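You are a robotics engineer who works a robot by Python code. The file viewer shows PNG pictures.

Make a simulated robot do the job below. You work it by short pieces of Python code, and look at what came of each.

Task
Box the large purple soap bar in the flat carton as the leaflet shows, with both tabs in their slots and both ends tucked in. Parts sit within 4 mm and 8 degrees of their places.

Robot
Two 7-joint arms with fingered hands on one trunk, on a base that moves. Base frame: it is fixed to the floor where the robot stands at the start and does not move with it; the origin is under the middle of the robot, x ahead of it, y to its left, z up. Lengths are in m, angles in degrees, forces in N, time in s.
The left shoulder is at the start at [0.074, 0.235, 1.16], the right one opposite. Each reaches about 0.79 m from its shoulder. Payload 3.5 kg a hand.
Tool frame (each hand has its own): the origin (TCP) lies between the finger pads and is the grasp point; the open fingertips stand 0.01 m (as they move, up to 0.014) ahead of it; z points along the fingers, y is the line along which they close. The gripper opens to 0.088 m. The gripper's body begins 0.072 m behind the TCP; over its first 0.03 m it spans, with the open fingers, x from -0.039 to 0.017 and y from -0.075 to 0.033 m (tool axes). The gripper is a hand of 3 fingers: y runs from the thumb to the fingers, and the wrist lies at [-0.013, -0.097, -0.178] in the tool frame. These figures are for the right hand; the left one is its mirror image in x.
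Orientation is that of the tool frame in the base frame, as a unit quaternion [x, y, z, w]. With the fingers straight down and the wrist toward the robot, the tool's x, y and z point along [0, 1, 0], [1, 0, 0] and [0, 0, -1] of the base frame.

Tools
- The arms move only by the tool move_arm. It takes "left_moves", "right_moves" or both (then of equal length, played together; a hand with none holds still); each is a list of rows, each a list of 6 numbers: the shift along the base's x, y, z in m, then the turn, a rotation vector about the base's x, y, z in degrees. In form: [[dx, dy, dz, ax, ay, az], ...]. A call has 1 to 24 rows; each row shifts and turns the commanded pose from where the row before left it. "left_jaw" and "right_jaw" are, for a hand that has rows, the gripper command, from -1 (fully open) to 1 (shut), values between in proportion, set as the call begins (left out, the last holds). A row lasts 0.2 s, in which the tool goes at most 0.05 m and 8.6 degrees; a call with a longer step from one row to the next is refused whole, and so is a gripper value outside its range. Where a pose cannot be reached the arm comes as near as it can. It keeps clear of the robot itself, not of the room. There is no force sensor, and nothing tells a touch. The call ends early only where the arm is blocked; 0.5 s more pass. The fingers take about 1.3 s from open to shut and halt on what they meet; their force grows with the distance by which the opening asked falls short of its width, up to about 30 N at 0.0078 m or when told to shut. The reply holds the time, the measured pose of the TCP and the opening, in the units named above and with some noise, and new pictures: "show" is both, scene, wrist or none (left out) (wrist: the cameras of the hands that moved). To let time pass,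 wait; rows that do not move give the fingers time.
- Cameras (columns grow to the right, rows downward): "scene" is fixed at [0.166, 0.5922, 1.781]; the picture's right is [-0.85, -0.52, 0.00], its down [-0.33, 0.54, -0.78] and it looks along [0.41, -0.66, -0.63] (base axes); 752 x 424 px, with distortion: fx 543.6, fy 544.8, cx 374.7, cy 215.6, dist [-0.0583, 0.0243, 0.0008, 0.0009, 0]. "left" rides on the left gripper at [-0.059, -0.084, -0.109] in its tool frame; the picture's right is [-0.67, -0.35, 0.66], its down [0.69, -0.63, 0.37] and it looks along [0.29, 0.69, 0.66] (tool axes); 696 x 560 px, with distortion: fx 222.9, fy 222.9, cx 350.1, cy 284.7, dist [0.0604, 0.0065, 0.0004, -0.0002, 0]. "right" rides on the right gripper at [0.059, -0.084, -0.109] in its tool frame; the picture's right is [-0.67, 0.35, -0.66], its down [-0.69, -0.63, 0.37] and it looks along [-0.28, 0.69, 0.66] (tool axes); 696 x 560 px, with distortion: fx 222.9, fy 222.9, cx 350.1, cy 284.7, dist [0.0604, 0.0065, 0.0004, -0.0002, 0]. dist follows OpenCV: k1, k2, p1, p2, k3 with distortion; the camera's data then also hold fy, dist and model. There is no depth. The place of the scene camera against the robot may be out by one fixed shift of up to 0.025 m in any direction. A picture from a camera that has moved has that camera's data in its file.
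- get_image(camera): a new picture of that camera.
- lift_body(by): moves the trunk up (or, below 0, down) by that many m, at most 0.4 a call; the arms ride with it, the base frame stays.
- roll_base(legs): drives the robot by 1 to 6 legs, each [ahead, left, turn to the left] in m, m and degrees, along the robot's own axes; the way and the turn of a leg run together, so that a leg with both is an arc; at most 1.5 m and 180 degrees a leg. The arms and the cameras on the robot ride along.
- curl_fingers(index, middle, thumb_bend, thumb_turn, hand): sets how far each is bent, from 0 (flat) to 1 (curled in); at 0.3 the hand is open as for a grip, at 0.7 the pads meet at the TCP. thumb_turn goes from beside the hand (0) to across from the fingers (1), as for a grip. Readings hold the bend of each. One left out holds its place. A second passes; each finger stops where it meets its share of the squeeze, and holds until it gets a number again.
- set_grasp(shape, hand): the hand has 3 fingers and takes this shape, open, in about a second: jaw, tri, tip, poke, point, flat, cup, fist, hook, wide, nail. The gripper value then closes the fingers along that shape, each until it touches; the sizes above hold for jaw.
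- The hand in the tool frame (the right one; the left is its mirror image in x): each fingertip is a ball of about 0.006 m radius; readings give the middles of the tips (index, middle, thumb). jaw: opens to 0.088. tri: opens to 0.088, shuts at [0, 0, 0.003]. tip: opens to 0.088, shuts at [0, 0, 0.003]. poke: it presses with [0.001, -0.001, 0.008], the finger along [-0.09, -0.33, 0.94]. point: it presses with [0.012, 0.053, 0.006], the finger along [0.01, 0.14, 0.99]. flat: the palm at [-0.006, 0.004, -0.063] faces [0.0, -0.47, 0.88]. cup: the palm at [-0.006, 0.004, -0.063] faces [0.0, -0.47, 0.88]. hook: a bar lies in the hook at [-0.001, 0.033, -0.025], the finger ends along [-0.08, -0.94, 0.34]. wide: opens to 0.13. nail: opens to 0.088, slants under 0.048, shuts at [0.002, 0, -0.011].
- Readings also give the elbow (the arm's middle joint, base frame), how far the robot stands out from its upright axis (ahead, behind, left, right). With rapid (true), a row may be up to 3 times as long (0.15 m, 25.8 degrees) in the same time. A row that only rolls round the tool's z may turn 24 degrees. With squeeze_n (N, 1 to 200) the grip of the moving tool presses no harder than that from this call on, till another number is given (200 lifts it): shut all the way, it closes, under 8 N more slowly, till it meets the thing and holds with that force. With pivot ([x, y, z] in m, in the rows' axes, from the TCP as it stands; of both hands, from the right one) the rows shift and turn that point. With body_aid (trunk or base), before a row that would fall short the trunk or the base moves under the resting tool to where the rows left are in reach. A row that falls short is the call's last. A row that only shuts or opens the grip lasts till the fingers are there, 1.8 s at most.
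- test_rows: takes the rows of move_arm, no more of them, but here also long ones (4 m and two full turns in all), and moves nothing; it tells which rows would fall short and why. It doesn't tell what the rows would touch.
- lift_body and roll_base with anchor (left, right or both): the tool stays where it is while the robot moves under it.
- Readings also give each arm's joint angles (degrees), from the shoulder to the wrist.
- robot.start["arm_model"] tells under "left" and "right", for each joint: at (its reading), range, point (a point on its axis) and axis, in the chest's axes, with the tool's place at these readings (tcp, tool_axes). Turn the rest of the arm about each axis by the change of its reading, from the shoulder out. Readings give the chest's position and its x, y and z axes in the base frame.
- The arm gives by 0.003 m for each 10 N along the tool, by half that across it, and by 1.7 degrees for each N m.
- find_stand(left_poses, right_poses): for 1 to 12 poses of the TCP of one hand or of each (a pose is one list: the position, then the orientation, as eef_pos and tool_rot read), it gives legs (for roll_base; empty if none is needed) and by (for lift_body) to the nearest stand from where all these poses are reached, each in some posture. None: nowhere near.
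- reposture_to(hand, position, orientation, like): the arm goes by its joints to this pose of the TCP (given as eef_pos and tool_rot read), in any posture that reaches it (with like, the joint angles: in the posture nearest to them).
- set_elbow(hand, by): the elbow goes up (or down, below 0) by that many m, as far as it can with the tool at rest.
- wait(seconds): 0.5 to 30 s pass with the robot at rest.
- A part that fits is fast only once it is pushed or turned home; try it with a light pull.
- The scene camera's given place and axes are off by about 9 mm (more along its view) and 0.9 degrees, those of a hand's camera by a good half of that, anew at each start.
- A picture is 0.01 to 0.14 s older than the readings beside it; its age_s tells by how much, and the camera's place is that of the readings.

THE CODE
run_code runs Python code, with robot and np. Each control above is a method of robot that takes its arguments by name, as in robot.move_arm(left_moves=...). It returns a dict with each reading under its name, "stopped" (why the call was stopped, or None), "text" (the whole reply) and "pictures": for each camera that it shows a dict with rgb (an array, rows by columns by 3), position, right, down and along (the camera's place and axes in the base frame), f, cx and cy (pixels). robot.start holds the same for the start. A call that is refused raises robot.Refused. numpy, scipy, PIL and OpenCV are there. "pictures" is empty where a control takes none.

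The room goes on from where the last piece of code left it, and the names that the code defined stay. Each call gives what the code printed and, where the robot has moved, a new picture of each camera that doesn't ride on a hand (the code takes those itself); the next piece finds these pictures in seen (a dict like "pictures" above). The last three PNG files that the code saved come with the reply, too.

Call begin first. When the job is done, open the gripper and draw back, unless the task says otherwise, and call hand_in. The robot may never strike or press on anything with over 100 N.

Request:
begin()

```text
The code runs in /workdir/runs/start0.
t: 0.0
left_eef_pos: [0.5425, 0.0708, 1.1047]
left_tool_rot: [0.708, 0.706, -0.001, 0.0]
left_width: 0.0878
left_shape: jaw
left_bend: [0.3, 0.3, 0.3, 0.97]
left_fingertips: [[-0.005, 0.0492, 0.0021], [0.0087, 0.0493, 0.0037], [0.0002, -0.0504, 0.001]]
left_joint angles: [90.1, 43.0, -47.8, 101.3, 102.6, -126.0, 111.1]
left_elbow: [0.3589, 0.3357, 1.1695]
right_eef_pos: [0.4303, -0.2459, 1.1736]
right_tool_rot: [0.707, 0.707, 0.0, 0.0]
right_width: 0.0876
right_shape: jaw
right_bend: [0.3, 0.3, 0.3, 0.97]
right_fingertips: [[0.0045, 0.0489, 0.0019], [-0.0087, 0.0499, 0.0032], [0.0002, -0.0499, 0.0004]]
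right_joint angles: [91.5, 88.3, -42.8, 125.2, -127.2, 111.9, -155.7]
right_elbow: [0.2044, -0.4924, 1.2491]
trunk travel left (down, up): [-0.225, 0.23]
robot x, y, heading: [-0.0001, 0.0007, 0.3]
stands out: [0.608, 0.248, 0.403, 0.559]
chest position: [0.0152, -0.0003, 1.1482]
chest axes: [[0.9897, 0.0001, -0.143], [0.0, 1.0, 0.0008], [0.143, -0.0008, 0.9897]]
at 0 s; pictures: scene
```

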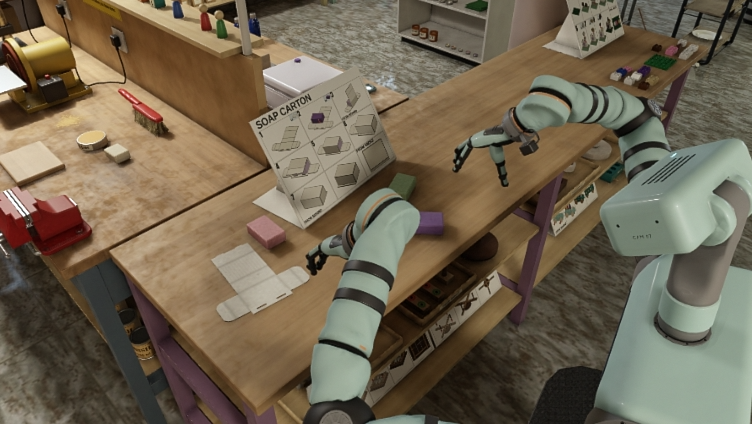

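```python
import numpy as np, cv2, json
from PIL import Image
print(robot.start.keys())
for k,v in robot.start.items():
    if k not in ('pictures','text'): print(k, v)
for c in ['scene','left','right']:
    r=robot.get_image(camera=c)
    p=r['pictures'][c]
    print(c,{k:(v if k!='rgb' else v.shape) for k,v in p.items()})
    im=Image.fromarray(p['rgb'])
    im=im.resize((im.width*2,im.height*2),Image.LANCZOS)
    im.save(f'{c}.png')
```

```text
dict_keys(['stopped', 'text', 't', 'left_eef_pos', 'left_tool_rot', 'left_width', 'left_shape', 'left_bend', 'left_fingertips', 'left_joint angles', 'left_elbow', 'right_eef_pos', 'right_tool_rot', 'right_width', 'right_shape', 'right_bend', 'right_fingertips', 'right_joint angles', 'right_elbow', 'trunk travel left (down, up)', 'robot x, y, heading', 'stands out', 'chest position', 'chest axes', 'pictures', 'arm_model'])
stopped None
t 0.0
left_eef_pos [0.5425, 0.0708, 1.1047]
left_tool_rot [0.708, 0.706, -0.001, 0.0]
left_width 0.0878
left_shape jaw
left_bend [0.3, 0.3, 0.3, 0.97]
left_fingertips [[-0.005, 0.0492, 0.0021], [0.0087, 0.0493, 0.0037], [0.0002, -0.0504, 0.001]]
left_joint angles [90.1, 43.0, -47.8, 101.3, 102.6, -126.0, 111.1]
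left_elbow [0.3589, 0.3357, 1.1695]
right_eef_pos [0.4303, -0.2459, 1.1736]
right_tool_rot [0.707, 0.707, 0.0, 0.0]
right_width 0.0876
right_shape jaw
right_bend [0.3, 0.3, 0.3, 0.97]
right_fingertips [[0.0045, 0.0489, 0.0019], [-0.0087, 0.0499, 0.0032], [0.0002, -0.0499, 0.0004]]
right_joint angles [91.5, 88.3, -42.8, 125.2, -127.2, 111.9, -155.7]
right_elbow [0.2044, -0.4924, 1.2491]
trunk travel left (down, up) [-0.225, 0.23]
robot x, y, heading [-0.0001, 0.0007, 0.3]
stands out [0.608, 0.248, 0.403, 0.559]
chest position [0.0152, -0.0003, 1.1482]
chest axes [[0.9897, 0.0001, -0.143], [0.0, 1.0, 0.0008], [0.143, -0.0008, 0.9897]]
arm_model {'left': {'at': [90.1, 43.01, -47.83, 101.28, 102.56, -126.04, 111.13], 'range': [[-66.0, 170.0], [-23.0, 147.0], [-147.0, 147.0], [2.0, 144.0], [-164.0, 164.0], [-164.0, 164.0], [-172.0, 172.0]], 'point': [[0.0362, 0.1739, 0.0007], [0.056, 0.2354, 0.0198], [0.1373, 0.2729, 0.0318], [0.3362, 0.3364, 0.0727], [0.3761, 0.2611, 0.1166], [0.4029, 0.086, 0.1967], [0.442, 0.0859, 0.158]], 'axis': [[0.0009, -0.9556, -0.2948], [-0.0049, -0.2948, 0.9556], [-0.8998, -0.4156, -0.1329], [0.2966, -0.3592, -0.8849], [-0.1378, 0.9008, -0.4118], [-0.9235, 0.3119, -0.2233], [-0.7114, 0.0004, 0.7028]], 'slides': [False, False, False, False, False, False, False], 'tcp': [0.5246, 0.0732, 0.0348], 'tool_axes': [[-0.0002, 1.0, -0.0008], [0.9894, 0.0003, 0.1452], [0.1452, -0.0007, -0.9894]]}, 'right': {'at': [91.46, 88.28, -42.79, 125.24, -127.19, 111.89, -155.68], 'range': [[-66.0, 170.0], [-23.0, 147.0], [-147.0, 147.0], [2.0, 144.0], [-164.0, 164.0], [-164.0, 164.0], [-172.0, 172.0]], 'point': [[0.0361, -0.1721, 0.0009], [0.056, -0.2335, 0.0206], [0.0851, -0.3149, 0.0467], [0.1712, -0.4924, 0.1265], [0.2185, -0.4265, 0.1777], [0.281, -0.2568, 0.249], [0.3201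, -0.2568, 0.2103]], 'axis': [[-0.0011, -0.9551, 0.2962], [0.0285, -0.2962, -0.9547], [0.3229, -0.9012, 0.2892], [-0.7135, -0.0311, 0.6999], [0.3215, 0.8731, 0.3665], [0.1048, 0.7886, -0.6059], [0.7112, -0.0004, -0.703]], 'slides': [False, False, False, False, False, False, False], 'tcp': [0.4026, -0.2442, 0.087], 'tool_axes': [[-0.0002, 1.0, -0.0008], [0.9895, 0.0003, 0.1448], [0.1448, -0.0008, -0.9895]]}}
scene {'position': array([0.166 , 0.5922, 1.781 ]), 'right': array([-0.8515, -0.5243,  0.    ]), 'down': array([-0.3302,  0.5363, -0.7767]), 'along': array([ 0.4073, -0.6614, -0.6298]), 'f': 543.6, 'cx': 374.7, 'cy': 215.6, 'fy': 544.8, 'dist': array([-0.0583,  0.0243,  0.0008,  0.0009,  0.    ]), 'model': 'radial', 'age_s': 0.049, 'rgb': (424, 752, 3)}
left {'position': array([0.4601, 0.0132, 1.2123]), 'right': array([-0.3471, -0.6688, -0.6575]), 'down': array([-0.6302,  0.6855, -0.3647]), 'along': array([ 0.6945,  0.2877, -0.6594]), 'f': 222.9, 'cx': 350.1, 'cy': 284.7, 'fy': 222.9, 'dist': array([ 0.0604,  0.0065,  0.0004, -0.0002,  0.    ]), 'model': 'radial', 'age_s': 0.03, 'rgb': (560, 696, 3)}
right {'position': array([ 0.347 , -0.1867,  1.2823]), 'right': array([ 0.3503, -0.6703,  0.6542]), 'down': array([-0.6299, -0.6855, -0.3651]), 'along': array([ 0.6932, -0.2841, -0.6624]), 'f': 222.9, 'cx': 350.1, 'cy': 284.7, 'fy': 222.9, 'dist': array([ 0.0604,  0.0065,  0.0004, -0.0002,  0.    ]), 'model': 'radial', 'age_s': 0.044, 'rgb': (560, 696, 3)}
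at 0 s; pictures: scene.png, left.png, right.png
```

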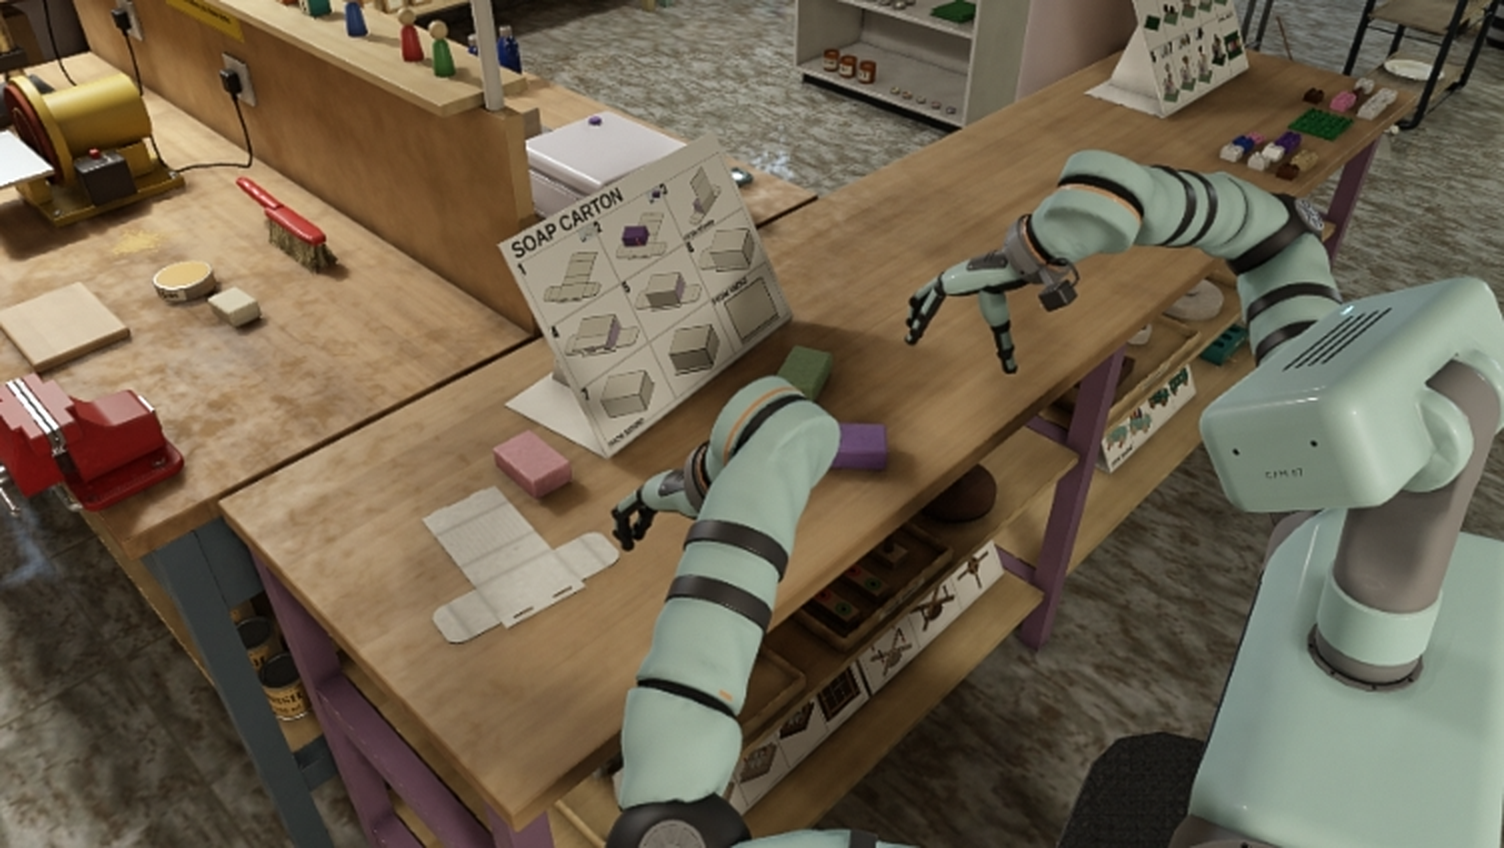

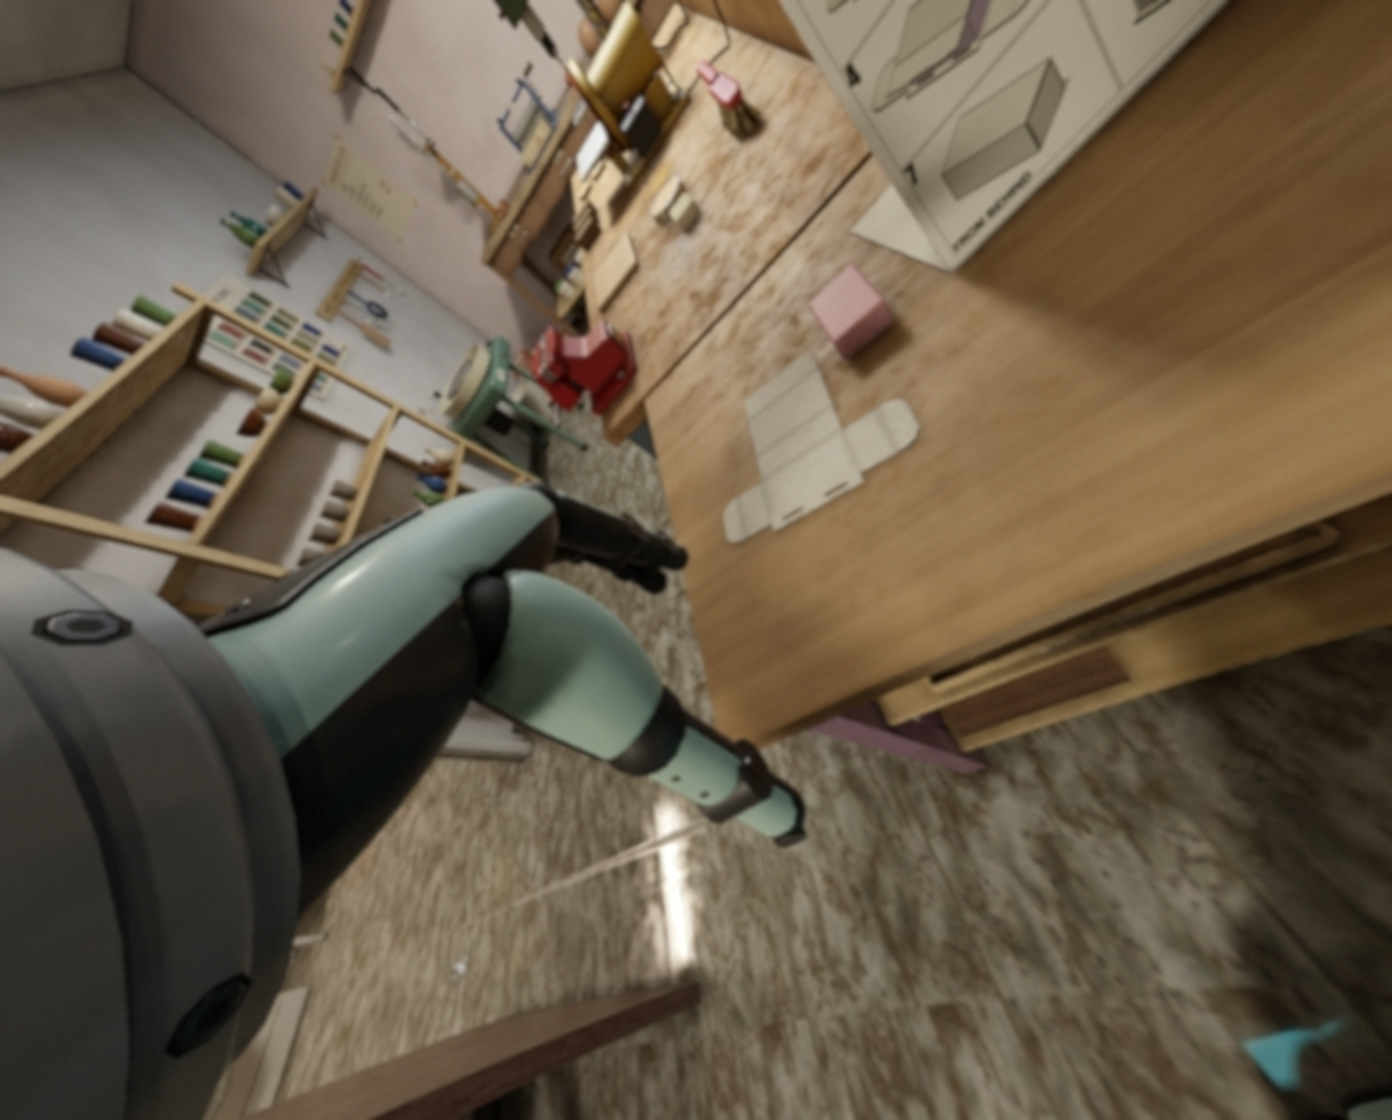

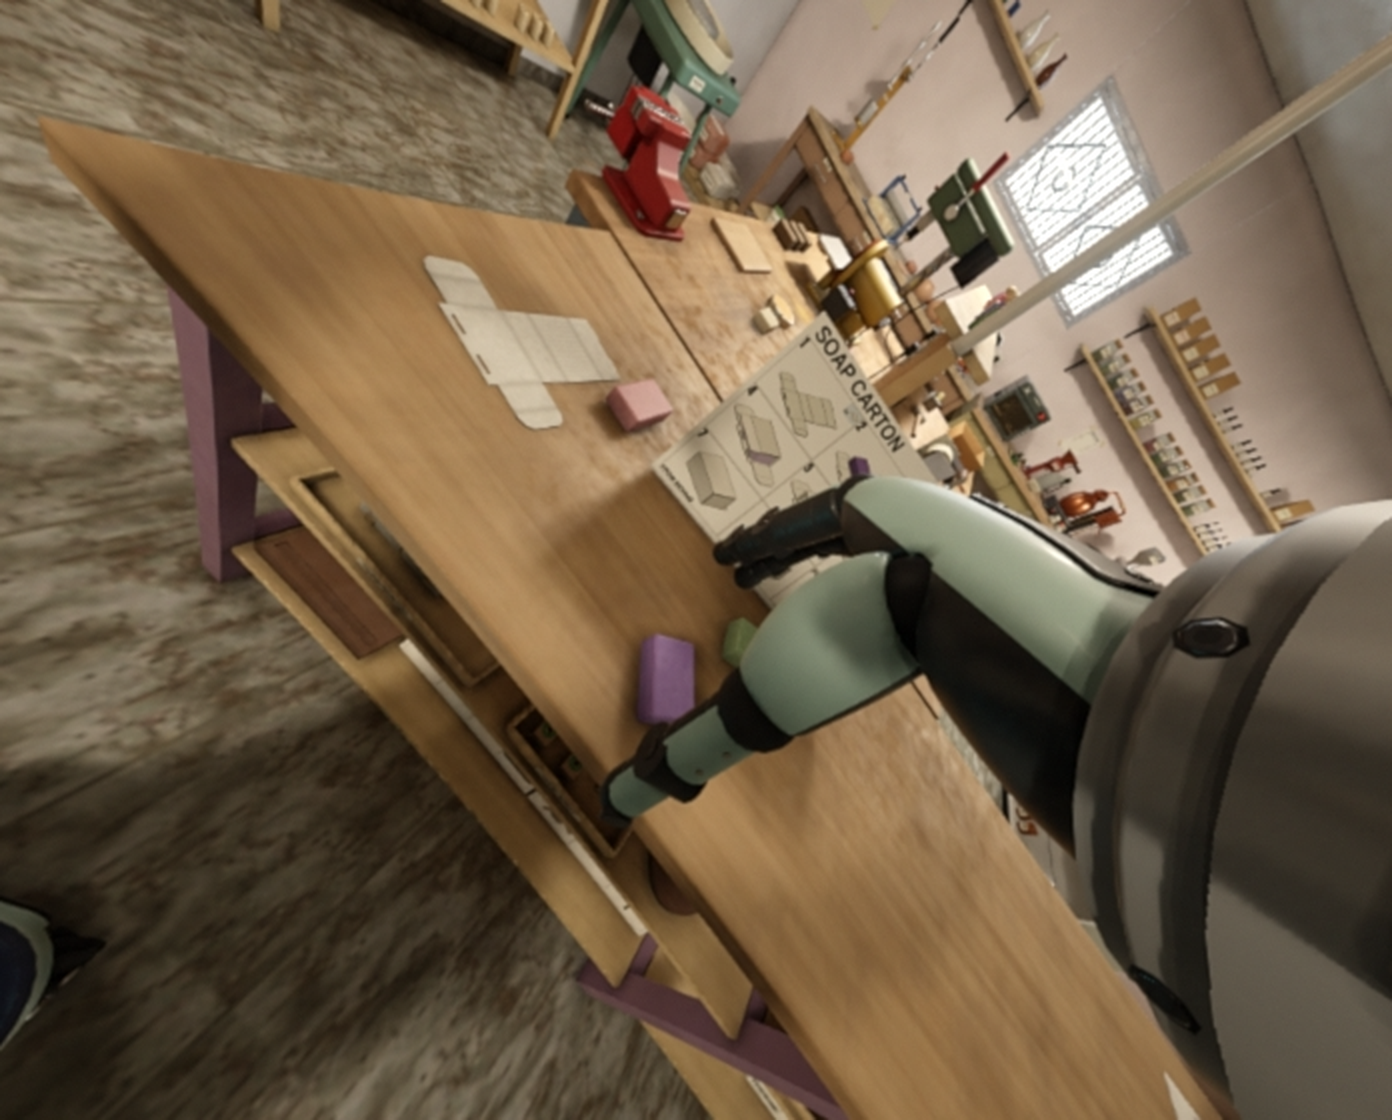

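```python
from scipy.spatial.transform import Rotation as Rot
import copy
def camR(p): return np.array([p['right'],p['down'],p['along']],float)
def camK(p): return np.array([[p['f'],0,p['cx']],[0,p.get('fy',p['f']),p['cy']],[0,0,1.]])
def proj(p,X):
    X=np.atleast_2d(np.array(X,float))
    Xc=(X-p['position'])@camR(p).T
    uv,_=cv2.projectPoints(Xc,np.zeros(3),np.zeros(3),camK(p),np.array(p['dist'],float))
    return uv.reshape(-1,2)
def ray(p,uv):
    uv=np.array(uv,float).reshape(-1,1,2)
    n=cv2.undistortPointsIter(uv,camK(p),np.array(p['dist'],float),None,None,(3,100,1e-9)).reshape(-1,2)
    d=np.c_[n,np.ones(len(n))]@camR(p)
    return d/np.linalg.norm(d,axis=1)[:,None]
def onz(p,uv,z):
    d=ray(p,uv); o=np.array(p['position'])
    return o+d*((z-o[2])/d[:,2])[:,None]
def tri(obs):
    A=np.zeros((3,3));b=np.zeros(3)
    for p,uv in obs:
        d=ray(p,uv)[0];M=np.eye(3)-np.outer(d,d);A+=M;b+=M@p['position']
    X=np.linalg.solve(A,b)
    return X,[np.round(proj(p,X)[0]-np.array(uv),1).tolist() for p,uv in obs]
def pic(c):
    return robot.get_image(camera=c)['pictures'][c]
P0={c:pic(c) for c in ['scene','left','right']}
np.set_printoptions(precision=4,suppress=True,linewidth=150)
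S,L,Rr=P0['scene'],P0['left'],P0['right']
def h(*a): return (np.array(a,float)+0.5)/2-0.5
for name,s,l,r in [('far left corner',(424,518),(745,402),(587,320)),('far right',(498,488),(812,355),(620,378)),('near left',(505,628),(775,529),(441,305)),('near right',(584,585),(863,482),(488,384)),('leaflet bl',(607,457),(952,270),(654,468))]:
    print(name,tri([(S,h(*s)),(L,h(*l)),(Rr,h(*r))]))
im=Image.fromarray(S['rgb'][55:240,235:410]).resize((175*6,185*6),Image.LANCZOS);im.save('a.png')
im=Image.fromarray(S['rgb'][200:340,190:330]).resize((140*7,140*7),Image.LANCZOS);im.save('b.png')
```

```text
far left corner (array([ 1.0018, -0.0108,  0.8603]), [[1.0, 4.4], [0.1, -1.9], [1.9, -1.4]])
far right (array([ 0.9633, -0.1011,  0.8593]), [[0.7, 4.0], [-0.4, -2.7], [1.3, -0.7]])
near left (array([0.8004, 0.0656, 0.8578]), [[2.3, 4.6], [-0.4, -2.2], [2.3, -2.0]])
near right (array([ 0.7617, -0.0273,  0.8613]), [[2.6, 5.2], [-0.8, -3.1], [2.5, -2.0]])
leaflet bl (array([ 0.8878, -0.2281,  0.8522]), [[1.0, 3.9], [-0.5, -2.2], [2.0, -0.8]])
at 0 s; pictures: a.png, b.png
```

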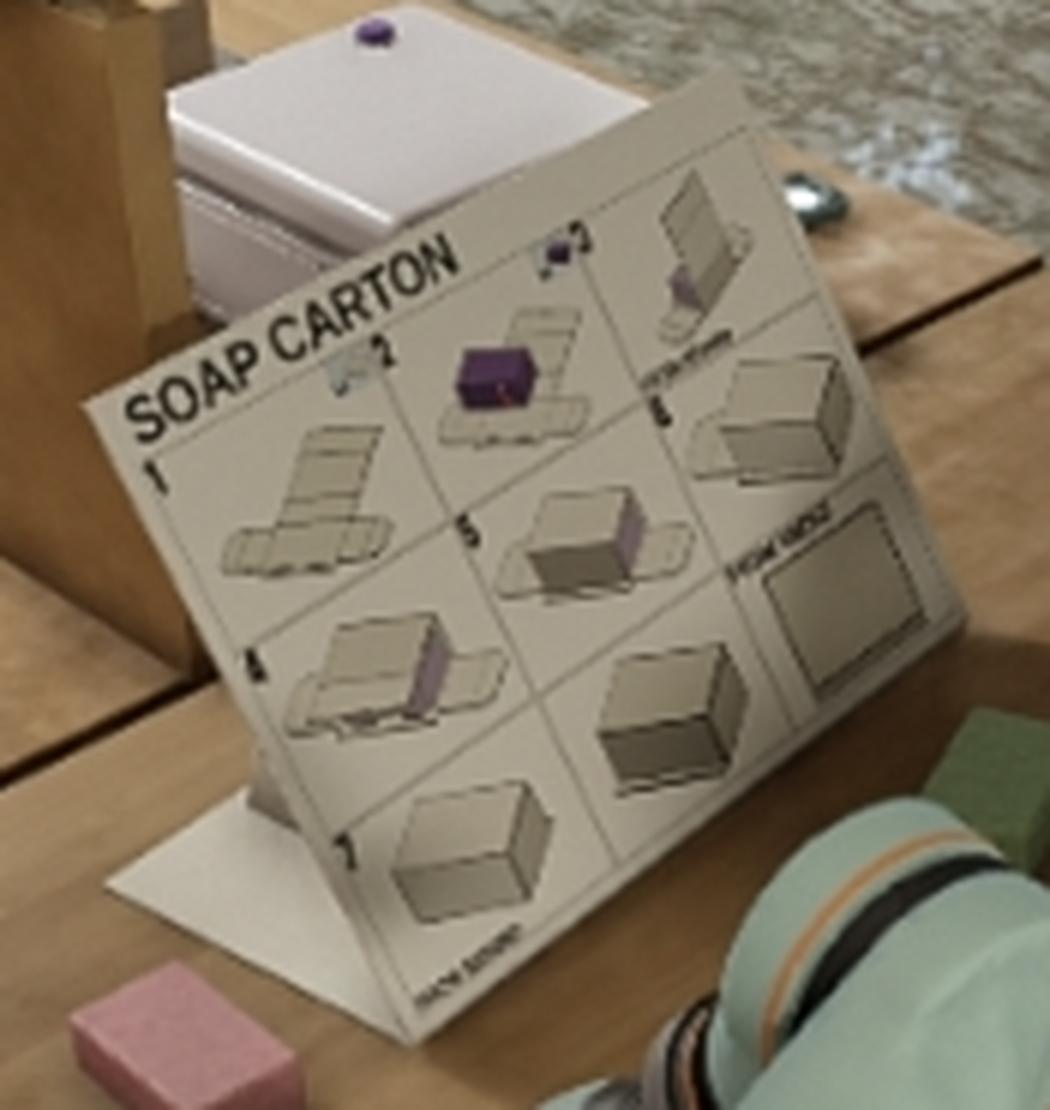

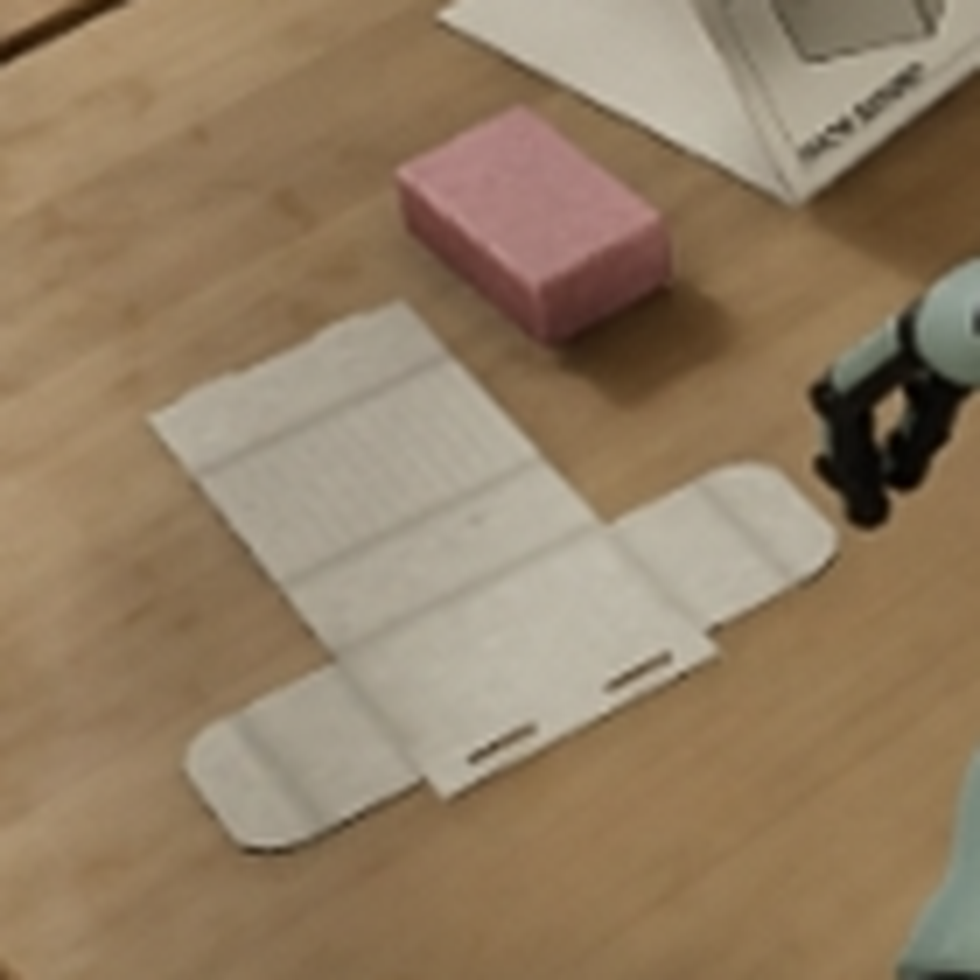

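```python
for name,uv in [('table near-left corner',(515,827)),('table far-left',(220,499)),('table near right',(1425,100)),('near edge mid',(1000,440)),('purple',(865,435)),('green',(808,365)),('pink',(533,460)),('leaflet bl',(607,457)),('leaflet br',(792,320))]:
    print(name,onz(S,h(*uv),0.855))
print()
for name,uv in [('table near-left corner',(42,120)),('table far-left',(610,232)),('near edge',(640,830)),('near edge',(330,420)),('purple',(665,690)),('leaflet bl',(654,468))]:
    print(name,onz(Rr,h(*uv),0.855))
print(tri([(S,h(500,243)),(Rr,h(826,313))]))
print(tri([(S,h(515,827)),(Rr,h(42,120)),(L,h(725,755))]))
```

```text
table near-left corner [[0.6444 0.2371 0.855 ]]
table far-left [[1.2687 0.0889 0.855 ]]
table near right [[ 0.0938 -2.1824  0.855 ]]
near edge mid [[ 0.4696 -0.5414  0.855 ]]
purple [[ 0.6291 -0.4556  0.855 ]]
green [[ 0.7736 -0.5565  0.855 ]]
pink [[ 0.9767 -0.1807  0.855 ]]
leaflet bl [[ 0.8974 -0.2367  0.855 ]]
leaflet br [[ 0.8531 -0.648   0.855 ]]

table near-left corner [[0.6369 0.2322 0.855 ]]
table far-left [[1.2326 0.0981 0.855 ]]
near edge [[ 0.475  -0.4481  0.855 ]]
near edge [[0.595  0.0012 0.855 ]]
purple [[ 0.6081 -0.4047  0.855 ]]
leaflet bl [[ 0.875 -0.225  0.855]]
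(array([ 1.0378, -0.2401,  1.1218]), [[-0.3, 3.2], [3.1, -0.9]])
(array([0.6405, 0.2378, 0.853 ]), [[1.5, 1.8], [-1.3, -2.9], [0.2, -2.1]])
at 0 s; pictures: none, as the robot has not moved
```

```python
ST={}
def upd(r):
    global ST
    ST=r
    return r
def meas(hand,r=None):
    r=r or ST
    return np.array(r[hand+'_eef_pos'],float),Rot.from_quat(r[hand+'_tool_rot'])
upd(robot.start)
CMD={hd:list(meas(hd)) for hd in ['left','right']}
def sync(hands=('left','right')):
    for hd in hands: CMD[hd]=list(meas(hd))
def mkrows(p0,R0,p1,R1,step=0.04,astep=7.5,n=None):
    rv=(R1*R0.inv()).as_rotvec(degrees=True)
    nn=int(max(1,np.ceil(np.linalg.norm(p1-p0)/step),np.ceil(np.linalg.norm(rv)/astep)))
    if n: nn=max(n,nn)
    return [list((p1-p0)/nn)+list(rv/nn)]*nn
def pathrows(hand,path,step=0.04,astep=7.5):
    p,R=CMD[hand]; rows=[]
    for p1,R1 in path:
        p1=p if p1 is None else np.array(p1,float); R1=R if R1 is None else R1
        rows+=mkrows(p,R,p1,R1,step,astep); p,R=p1,R1
    return rows
def applyrows(hand,rows):
    p,R=CMD[hand]
    for r in rows:
        p=p+np.array(r[:3]); R=Rot.from_rotvec(r[3:],degrees=True)*R
    CMD[hand]=[p,R]
def status(hands=('left','right')):
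    for hd in hands:
        p,R=meas(hd); pc,Rc=CMD[hd]
        print(hd,'pos',p,'err mm',np.round((p-pc)*1000,1),'rot err',np.round((R*Rc.inv()).as_rotvec(degrees=True),1),'w',ST[hd+'_width'],'q',ST[hd+'_joint angles'])
def runrows(rows,quiet=False,**kw):
    n=max(len(v) for v in rows.values())
    rows={k:[[float(x) for x in r] for r in v]+[[0.]*6]*(n-len(v)) for k,v in rows.items()}
    for i in range(0,n,24):
        a={k+'_moves':v[i:i+24] for k,v in rows.items()}
        r=upd(robot.move_arm(**a,**kw))
        for k,v in rows.items(): applyrows(k,v[i:i+24])
        if r['stopped']:
            print('STOPPED',r['stopped']); status(rows.keys()); sync(rows.keys()); return False
    if not quiet: status(rows.keys())
    return True
def go(hand,p=None,R=None,step=0.04,astep=7.5,jaw=None,**kw):
    if jaw is not None: kw[hand+'_jaw']=jaw
    return runrows({hand:pathrows(hand,[(p,R)],step,astep)},**kw)
def gopath(hand,path,step=0.04,astep=7.5,jaw=None,**kw):
    if jaw is not None: kw[hand+'_jaw']=jaw
    return runrows({hand:pathrows(hand,path,step,astep)},**kw)
def test(hand,path):
    rows=pathrows(hand,path,step=10,astep=170)
    r=robot.test_rows(**{hand+'_moves':[[float(x) for x in q] for q in rows]})
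    return r
def save(p,name,scale=2,crop=None,pts=None):
    a=p['rgb']; x0=y0=0
    if crop is not None:
        x0,y0,x1,y1=[int(v) for v in crop]; x0=max(x0,0);y0=max(y0,0); a=a[y0:y1,x0:x1]
    a=cv2.resize(a,None,fx=scale,fy=scale,interpolation=cv2.INTER_CUBIC)
    if pts is not None:
        for u,v in proj(p,pts):
            if abs(u)<5000 and abs(v)<5000: cv2.circle(a,(int((u-x0+.5)*scale),int((v-y0+.5)*scale)),3,(255,0,0),1)
    Image.fromarray(a).save(name)
DOWN=Rot.from_matrix(np.array([[0,1,0],[1,0,0],[0,0,-1]]).T)
def Rz(a): return Rot.from_euler('z',a,degrees=True)
def Ry(a): return Rot.from_euler('y',a,degrees=True)
def Rx(a): return Rot.from_euler('x',a,degrees=True)
for z in (0,0.1,0.2,0.3): print(onz(Rr,h(100,940),z), onz(Rr,h(50,960),z))
r=test('right',[([0.40,-0.246,1.2],Ry(25)*DOWN)]); print(r['text'])
```

```text
[[ 0.2126 -0.18    0.    ]] [[ 0.1856 -0.1559  0.    ]]
[[ 0.2231 -0.1805  0.1   ]] [[ 0.1982 -0.1583  0.1   ]]
[[ 0.2336 -0.181   0.2   ]] [[ 0.2107 -0.1607  0.2   ]]
[[ 0.2441 -0.1815  0.3   ]] [[ 0.2233 -0.1631  0.3   ]]
every row is in reach
right fingertips at the last pose, as now bent (base frame): [[0.443, -0.24, 1.179], [0.443, -0.254, 1.178], [0.353, -0.245, 1.222]]
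at 0 s; pictures: scene
```

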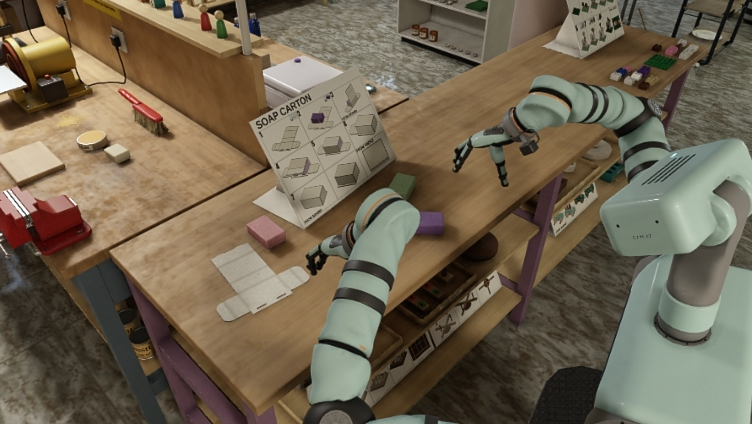

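```python
r=upd(robot.roll_base(legs=[[0.22,-0.02,-14]])); print(r['text']); sync()
save(pic('right'),'right.png'); save(pic('left'),'left.png')
```

```text
t: 2.2
left_eef_pos: [0.7619, -0.1065, 1.1028]
left_tool_rot: [0.786, 0.618, -0.001, -0.002]
left_width: 0.0878
left_shape: jaw
left_bend: [0.3, 0.3, 0.3, 0.97]
left_fingertips: [[-0.005, 0.0492, 0.0021], [0.0087, 0.0493, 0.0037], [0.0002, -0.0504, 0.001]]
left_joint angles: [90.1, 43.0, -47.9, 101.2, 102.6, -126.0, 111.0]
left_elbow: [0.6445, 0.1943, 1.1717]
right_eef_pos: [0.5788, -0.3885, 1.1731]
right_tool_rot: [0.787, 0.617, -0.001, -0.003]
right_width: 0.0877
right_shape: jaw
right_bend: [0.3, 0.3, 0.3, 0.97]
right_fingertips: [[0.0045, 0.0489, 0.0019], [-0.0087, 0.0499, 0.0032], [0.0002, -0.0499, 0.0004]]
right_joint angles: [91.5, 88.2, -42.9, 125.0, -127.2, 111.9, -155.8]
right_elbow: [0.2996, -0.5747, 1.2505]
trunk travel left (down, up): [-0.225, 0.23]
robot x, y, heading: [0.2125, -0.0459, -13.6]
stands out: [0.61, 0.251, 0.403, 0.559]
chest position: [0.2326, -0.0524, 1.1468]
chest axes: [[0.9611, -0.235, -0.1449], [0.2376, 0.9714, 0.001], [0.1405, -0.0354, 0.9894]]
at 2 s; pictures: scene, right.png, left.png
```

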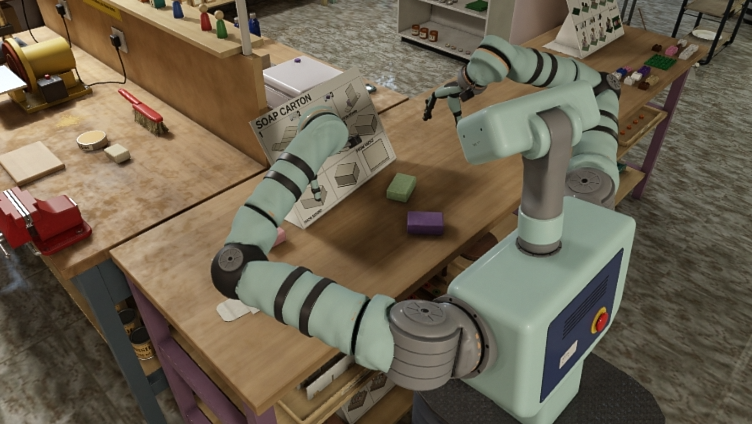

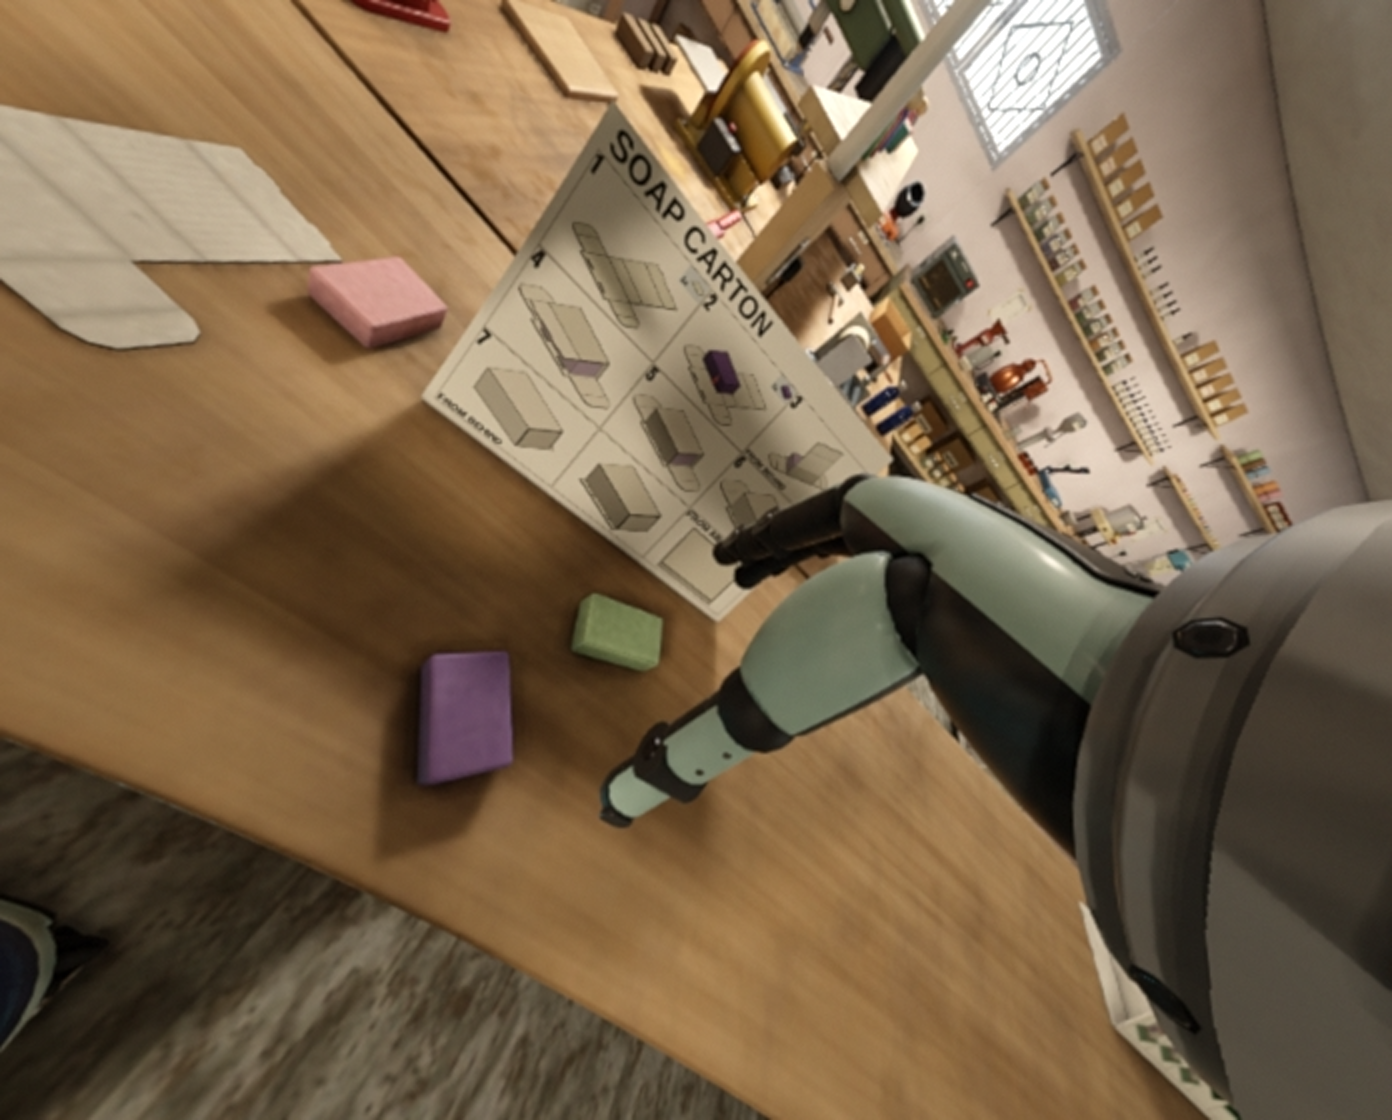

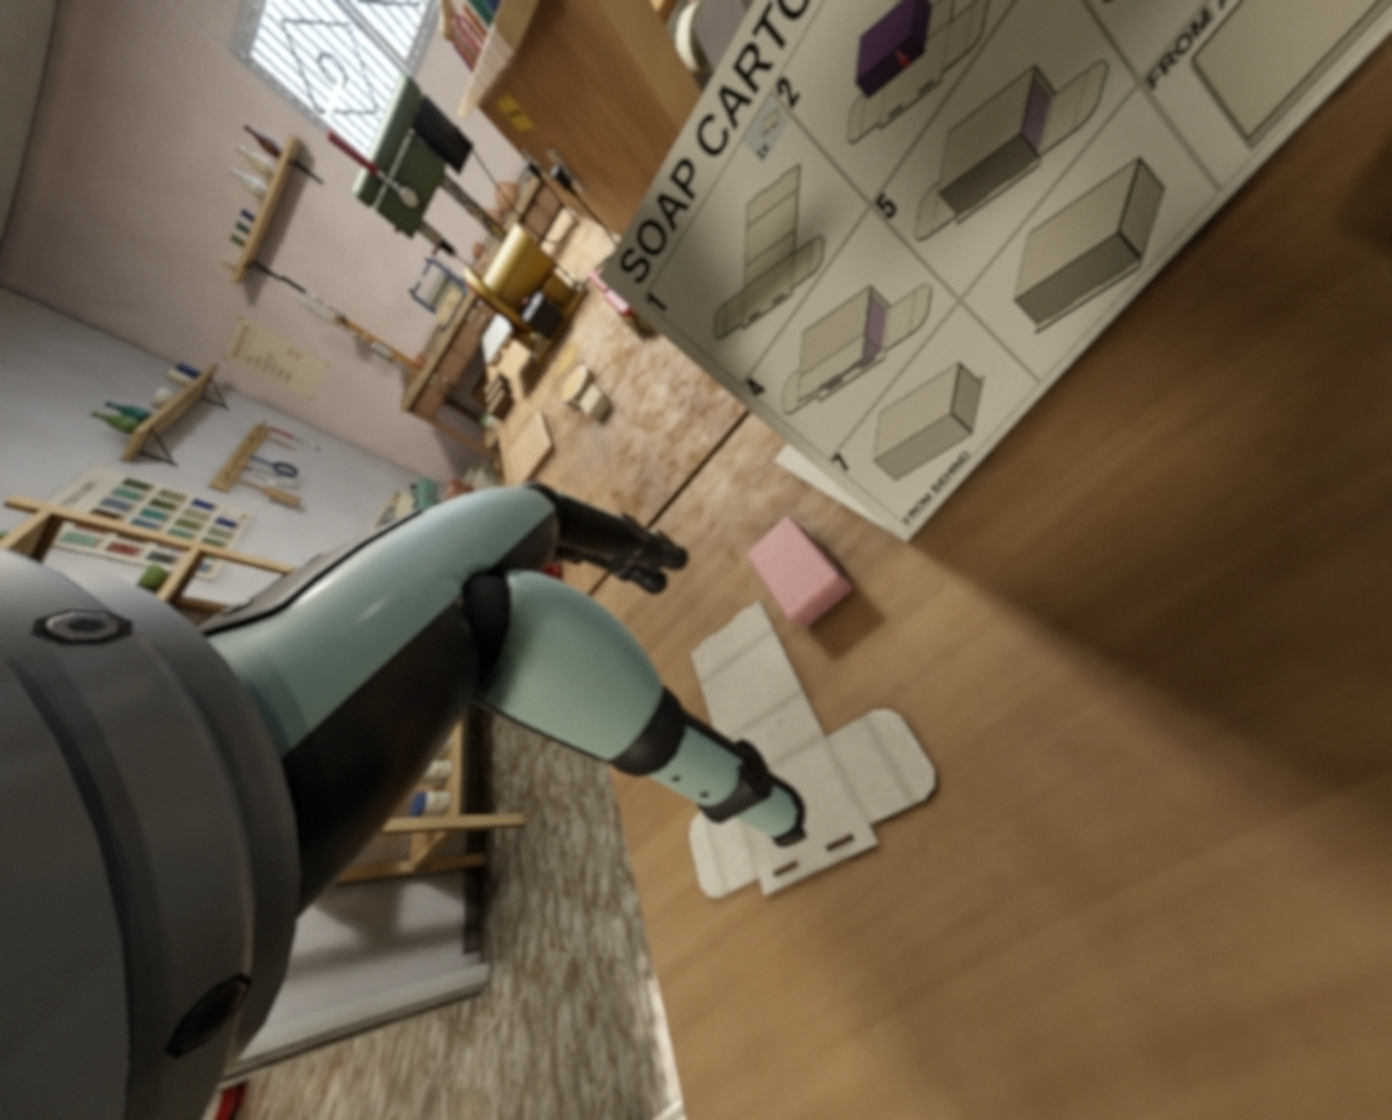

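```python
P1={c:pic(c) for c in ['scene','left','right']}
print(tri([(P1['right'],h(424,398)),(P1['left'],h(908,540)),(P0['right'],h(654,468)),(P0['left'],h(952,270))]))
print(tri([(P1['right'],h(615,103)),(P1['left'],h(600,270)),(P0['right'],h(826,313))]))
print(onz(P1['right'],h(719,620),0.853))
go('left',[0.72,0.0,1.12])
go('right',[0.78,-0.60,1.05])
P2=pic('right'); save(P2,'right.png')
```

```text
(array([ 0.8731, -0.2216,  0.8572]), [[0.1, 0.3], [-0.3, -1.3], [-0.6, -1.0], [1.4, 0.1]])
(array([ 1.0183, -0.2354,  1.1218]), [[0.2, -1.0], [2.2, 2.1], [0.8, -0.6]])
[[ 0.8429 -0.6444  0.853 ]]
left pos [0.7186 0.003  1.1243] err mm [-1.4  3.   4.3] rot err [-0.  -0.2 -0.2] w 0.0878 q [84.3, 64.2, -40.9, 120.7, 114.9, -125.4, 112.4]
right pos [ 0.7457 -0.5639  1.0704] err mm [-34.3  36.1  20.4] rot err [-0.2 -0.1  0.2] w 0.0878 q [116.5, 75.9, -112.4, 76.4, -90.5, 53.9, -172.2]
at 7 s; pictures: scene, right.png
```

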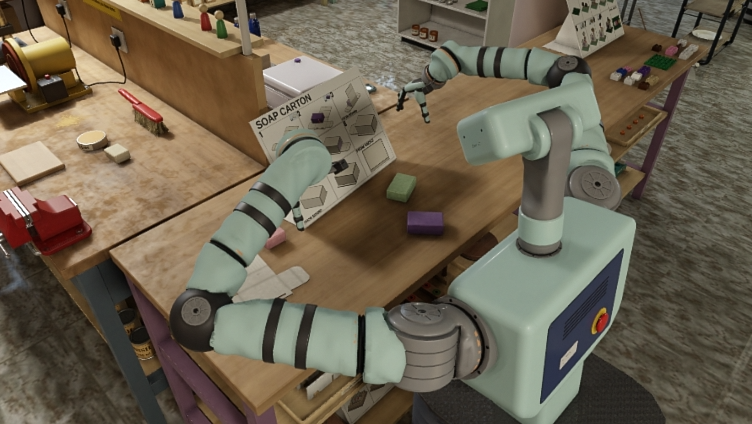

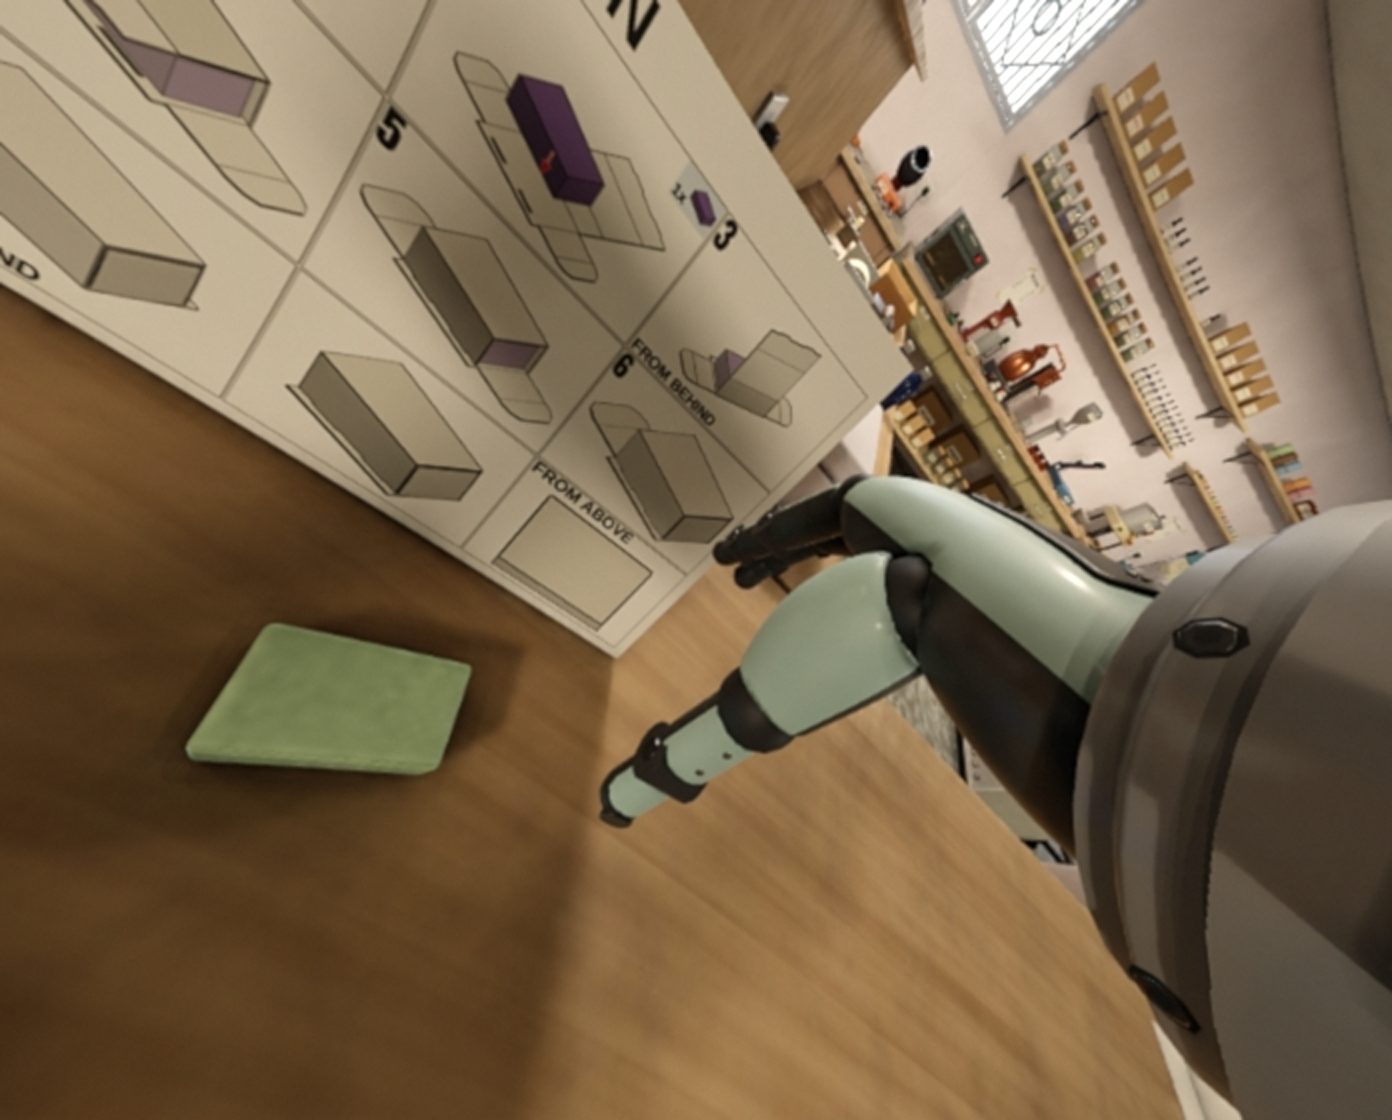

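```python
print(ST['text']); print(ST.keys())
def rectify(p,O,U,V,w,hh,res):
    # O origin (top-left), U,V unit vectors; size w x hh in m, res m/px
    nu,nv=int(w/res),int(hh/res)
    uu,vv=np.meshgrid((np.arange(nu)+.5)*res,(np.arange(nv)+.5)*res)
    X=np.array(O)+uu[...,None]*np.array(U)+vv[...,None]*np.array(V)
    Xc=(X-p['position'])@camR(p).T
    z=np.maximum(Xc[...,2],1e-4);x=Xc[...,0]/z;y=Xc[...,1]/z
    k1,k2,p1,p2,k3=p['dist'];r2=np.minimum(x*x+y*y,20)
    f=1+k1*r2+k2*r2*r2+k3*r2**3
    xd=x*f+2*p1*x*y+p2*(r2+2*x*x);yd=y*f+p1*(r2+2*y*y)+2*p2*x*y
    return cv2.remap(p['rgb'],(xd*p['f']+p['cx']).astype(np.float32),(yd*p['fy']+p['cy']).astype(np.float32),cv2.INTER_CUBIC)
bl=np.array([0.8731,-0.2216,0.8572]);tl=np.array([1.0183,-0.2354,1.1218]);br=onz(P2,h(616,659),0.857)[0];print(br)
U=(br-bl)/np.linalg.norm(br-bl);V=(bl-tl)/np.linalg.norm(bl-tl)
Image.fromarray(rectify(P2,tl,U,V,0.43,0.31,0.0003)).save('a.png')
```

```text
t: 6.9
left_eef_pos: [0.7185, 0.0038, 1.1233]
left_tool_rot: [0.787, 0.617, 0.0, -0.001]
left_width: 0.0878
left_shape: jaw
left_bend: [0.3, 0.3, 0.3, 0.97]
left_fingertips: [[-0.005, 0.0492, 0.0021], [0.0087, 0.0493, 0.0037], [0.0002, -0.0504, 0.001]]
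left_joint angles: [84.7, 64.4, -40.5, 120.8, 115.8, -126.1, 112.7]
left_elbow: [0.61, 0.3048, 1.1886]
right_eef_pos: [0.7457, -0.5639, 1.0704]
right_tool_rot: [0.786, 0.618, -0.001, -0.001]
right_width: 0.0878
right_shape: jaw
right_bend: [0.3, 0.3, 0.3, 0.97]
right_fingertips: [[0.0045, 0.0489, 0.0019], [-0.0087, 0.0499, 0.0032], [0.0002, -0.0499, 0.0004]]
right_joint angles: [116.5, 75.9, -112.4, 76.4, -90.5, 53.9, -172.2]
right_elbow: [0.359, -0.5387, 1.2846]
right hand out of reach, approached as far as the arm can: row 7 (row 7: joint 7 at its end (1 is at the shoulder); short by 0.009 m and 0.0 degrees)
right joints allow a turn about the tool's z of: [100.0, 0.0]
trunk travel left (down, up): [-0.225, 0.23]
robot x, y, heading: [0.2123, -0.0458, -13.6]
stands out: [0.702, 0.252, 0.504, 0.519]
chest position: [0.231, -0.0503, 1.1488]
chest axes: [[0.9613, -0.2351, -0.1437], [0.2376, 0.9714, 0.0005], [0.1395, -0.0346, 0.9896]]
dict_keys(['stopped', 'text', 't', 'left_eef_pos', 'left_tool_rot', 'left_width', 'left_shape', 'left_bend', 'left_fingertips', 'left_joint angles', 'left_elbow', 'right_eef_pos', 'right_tool_rot', 'right_width', 'right_shape', 'right_bend', 'right_fingertips', 'right_joint angles', 'right_elbow', 'right hand out of reach, approached as far as the arm can', "right joints allow a turn about the tool's z of", 'trunk travel left (down, up)', 'robot x, y, heading', 'stands out', 'chest position', 'chest axes', 'pictures'])
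[ 0.8367 -0.6409  0.857 ]
at 7 s; pictures: a.png
```

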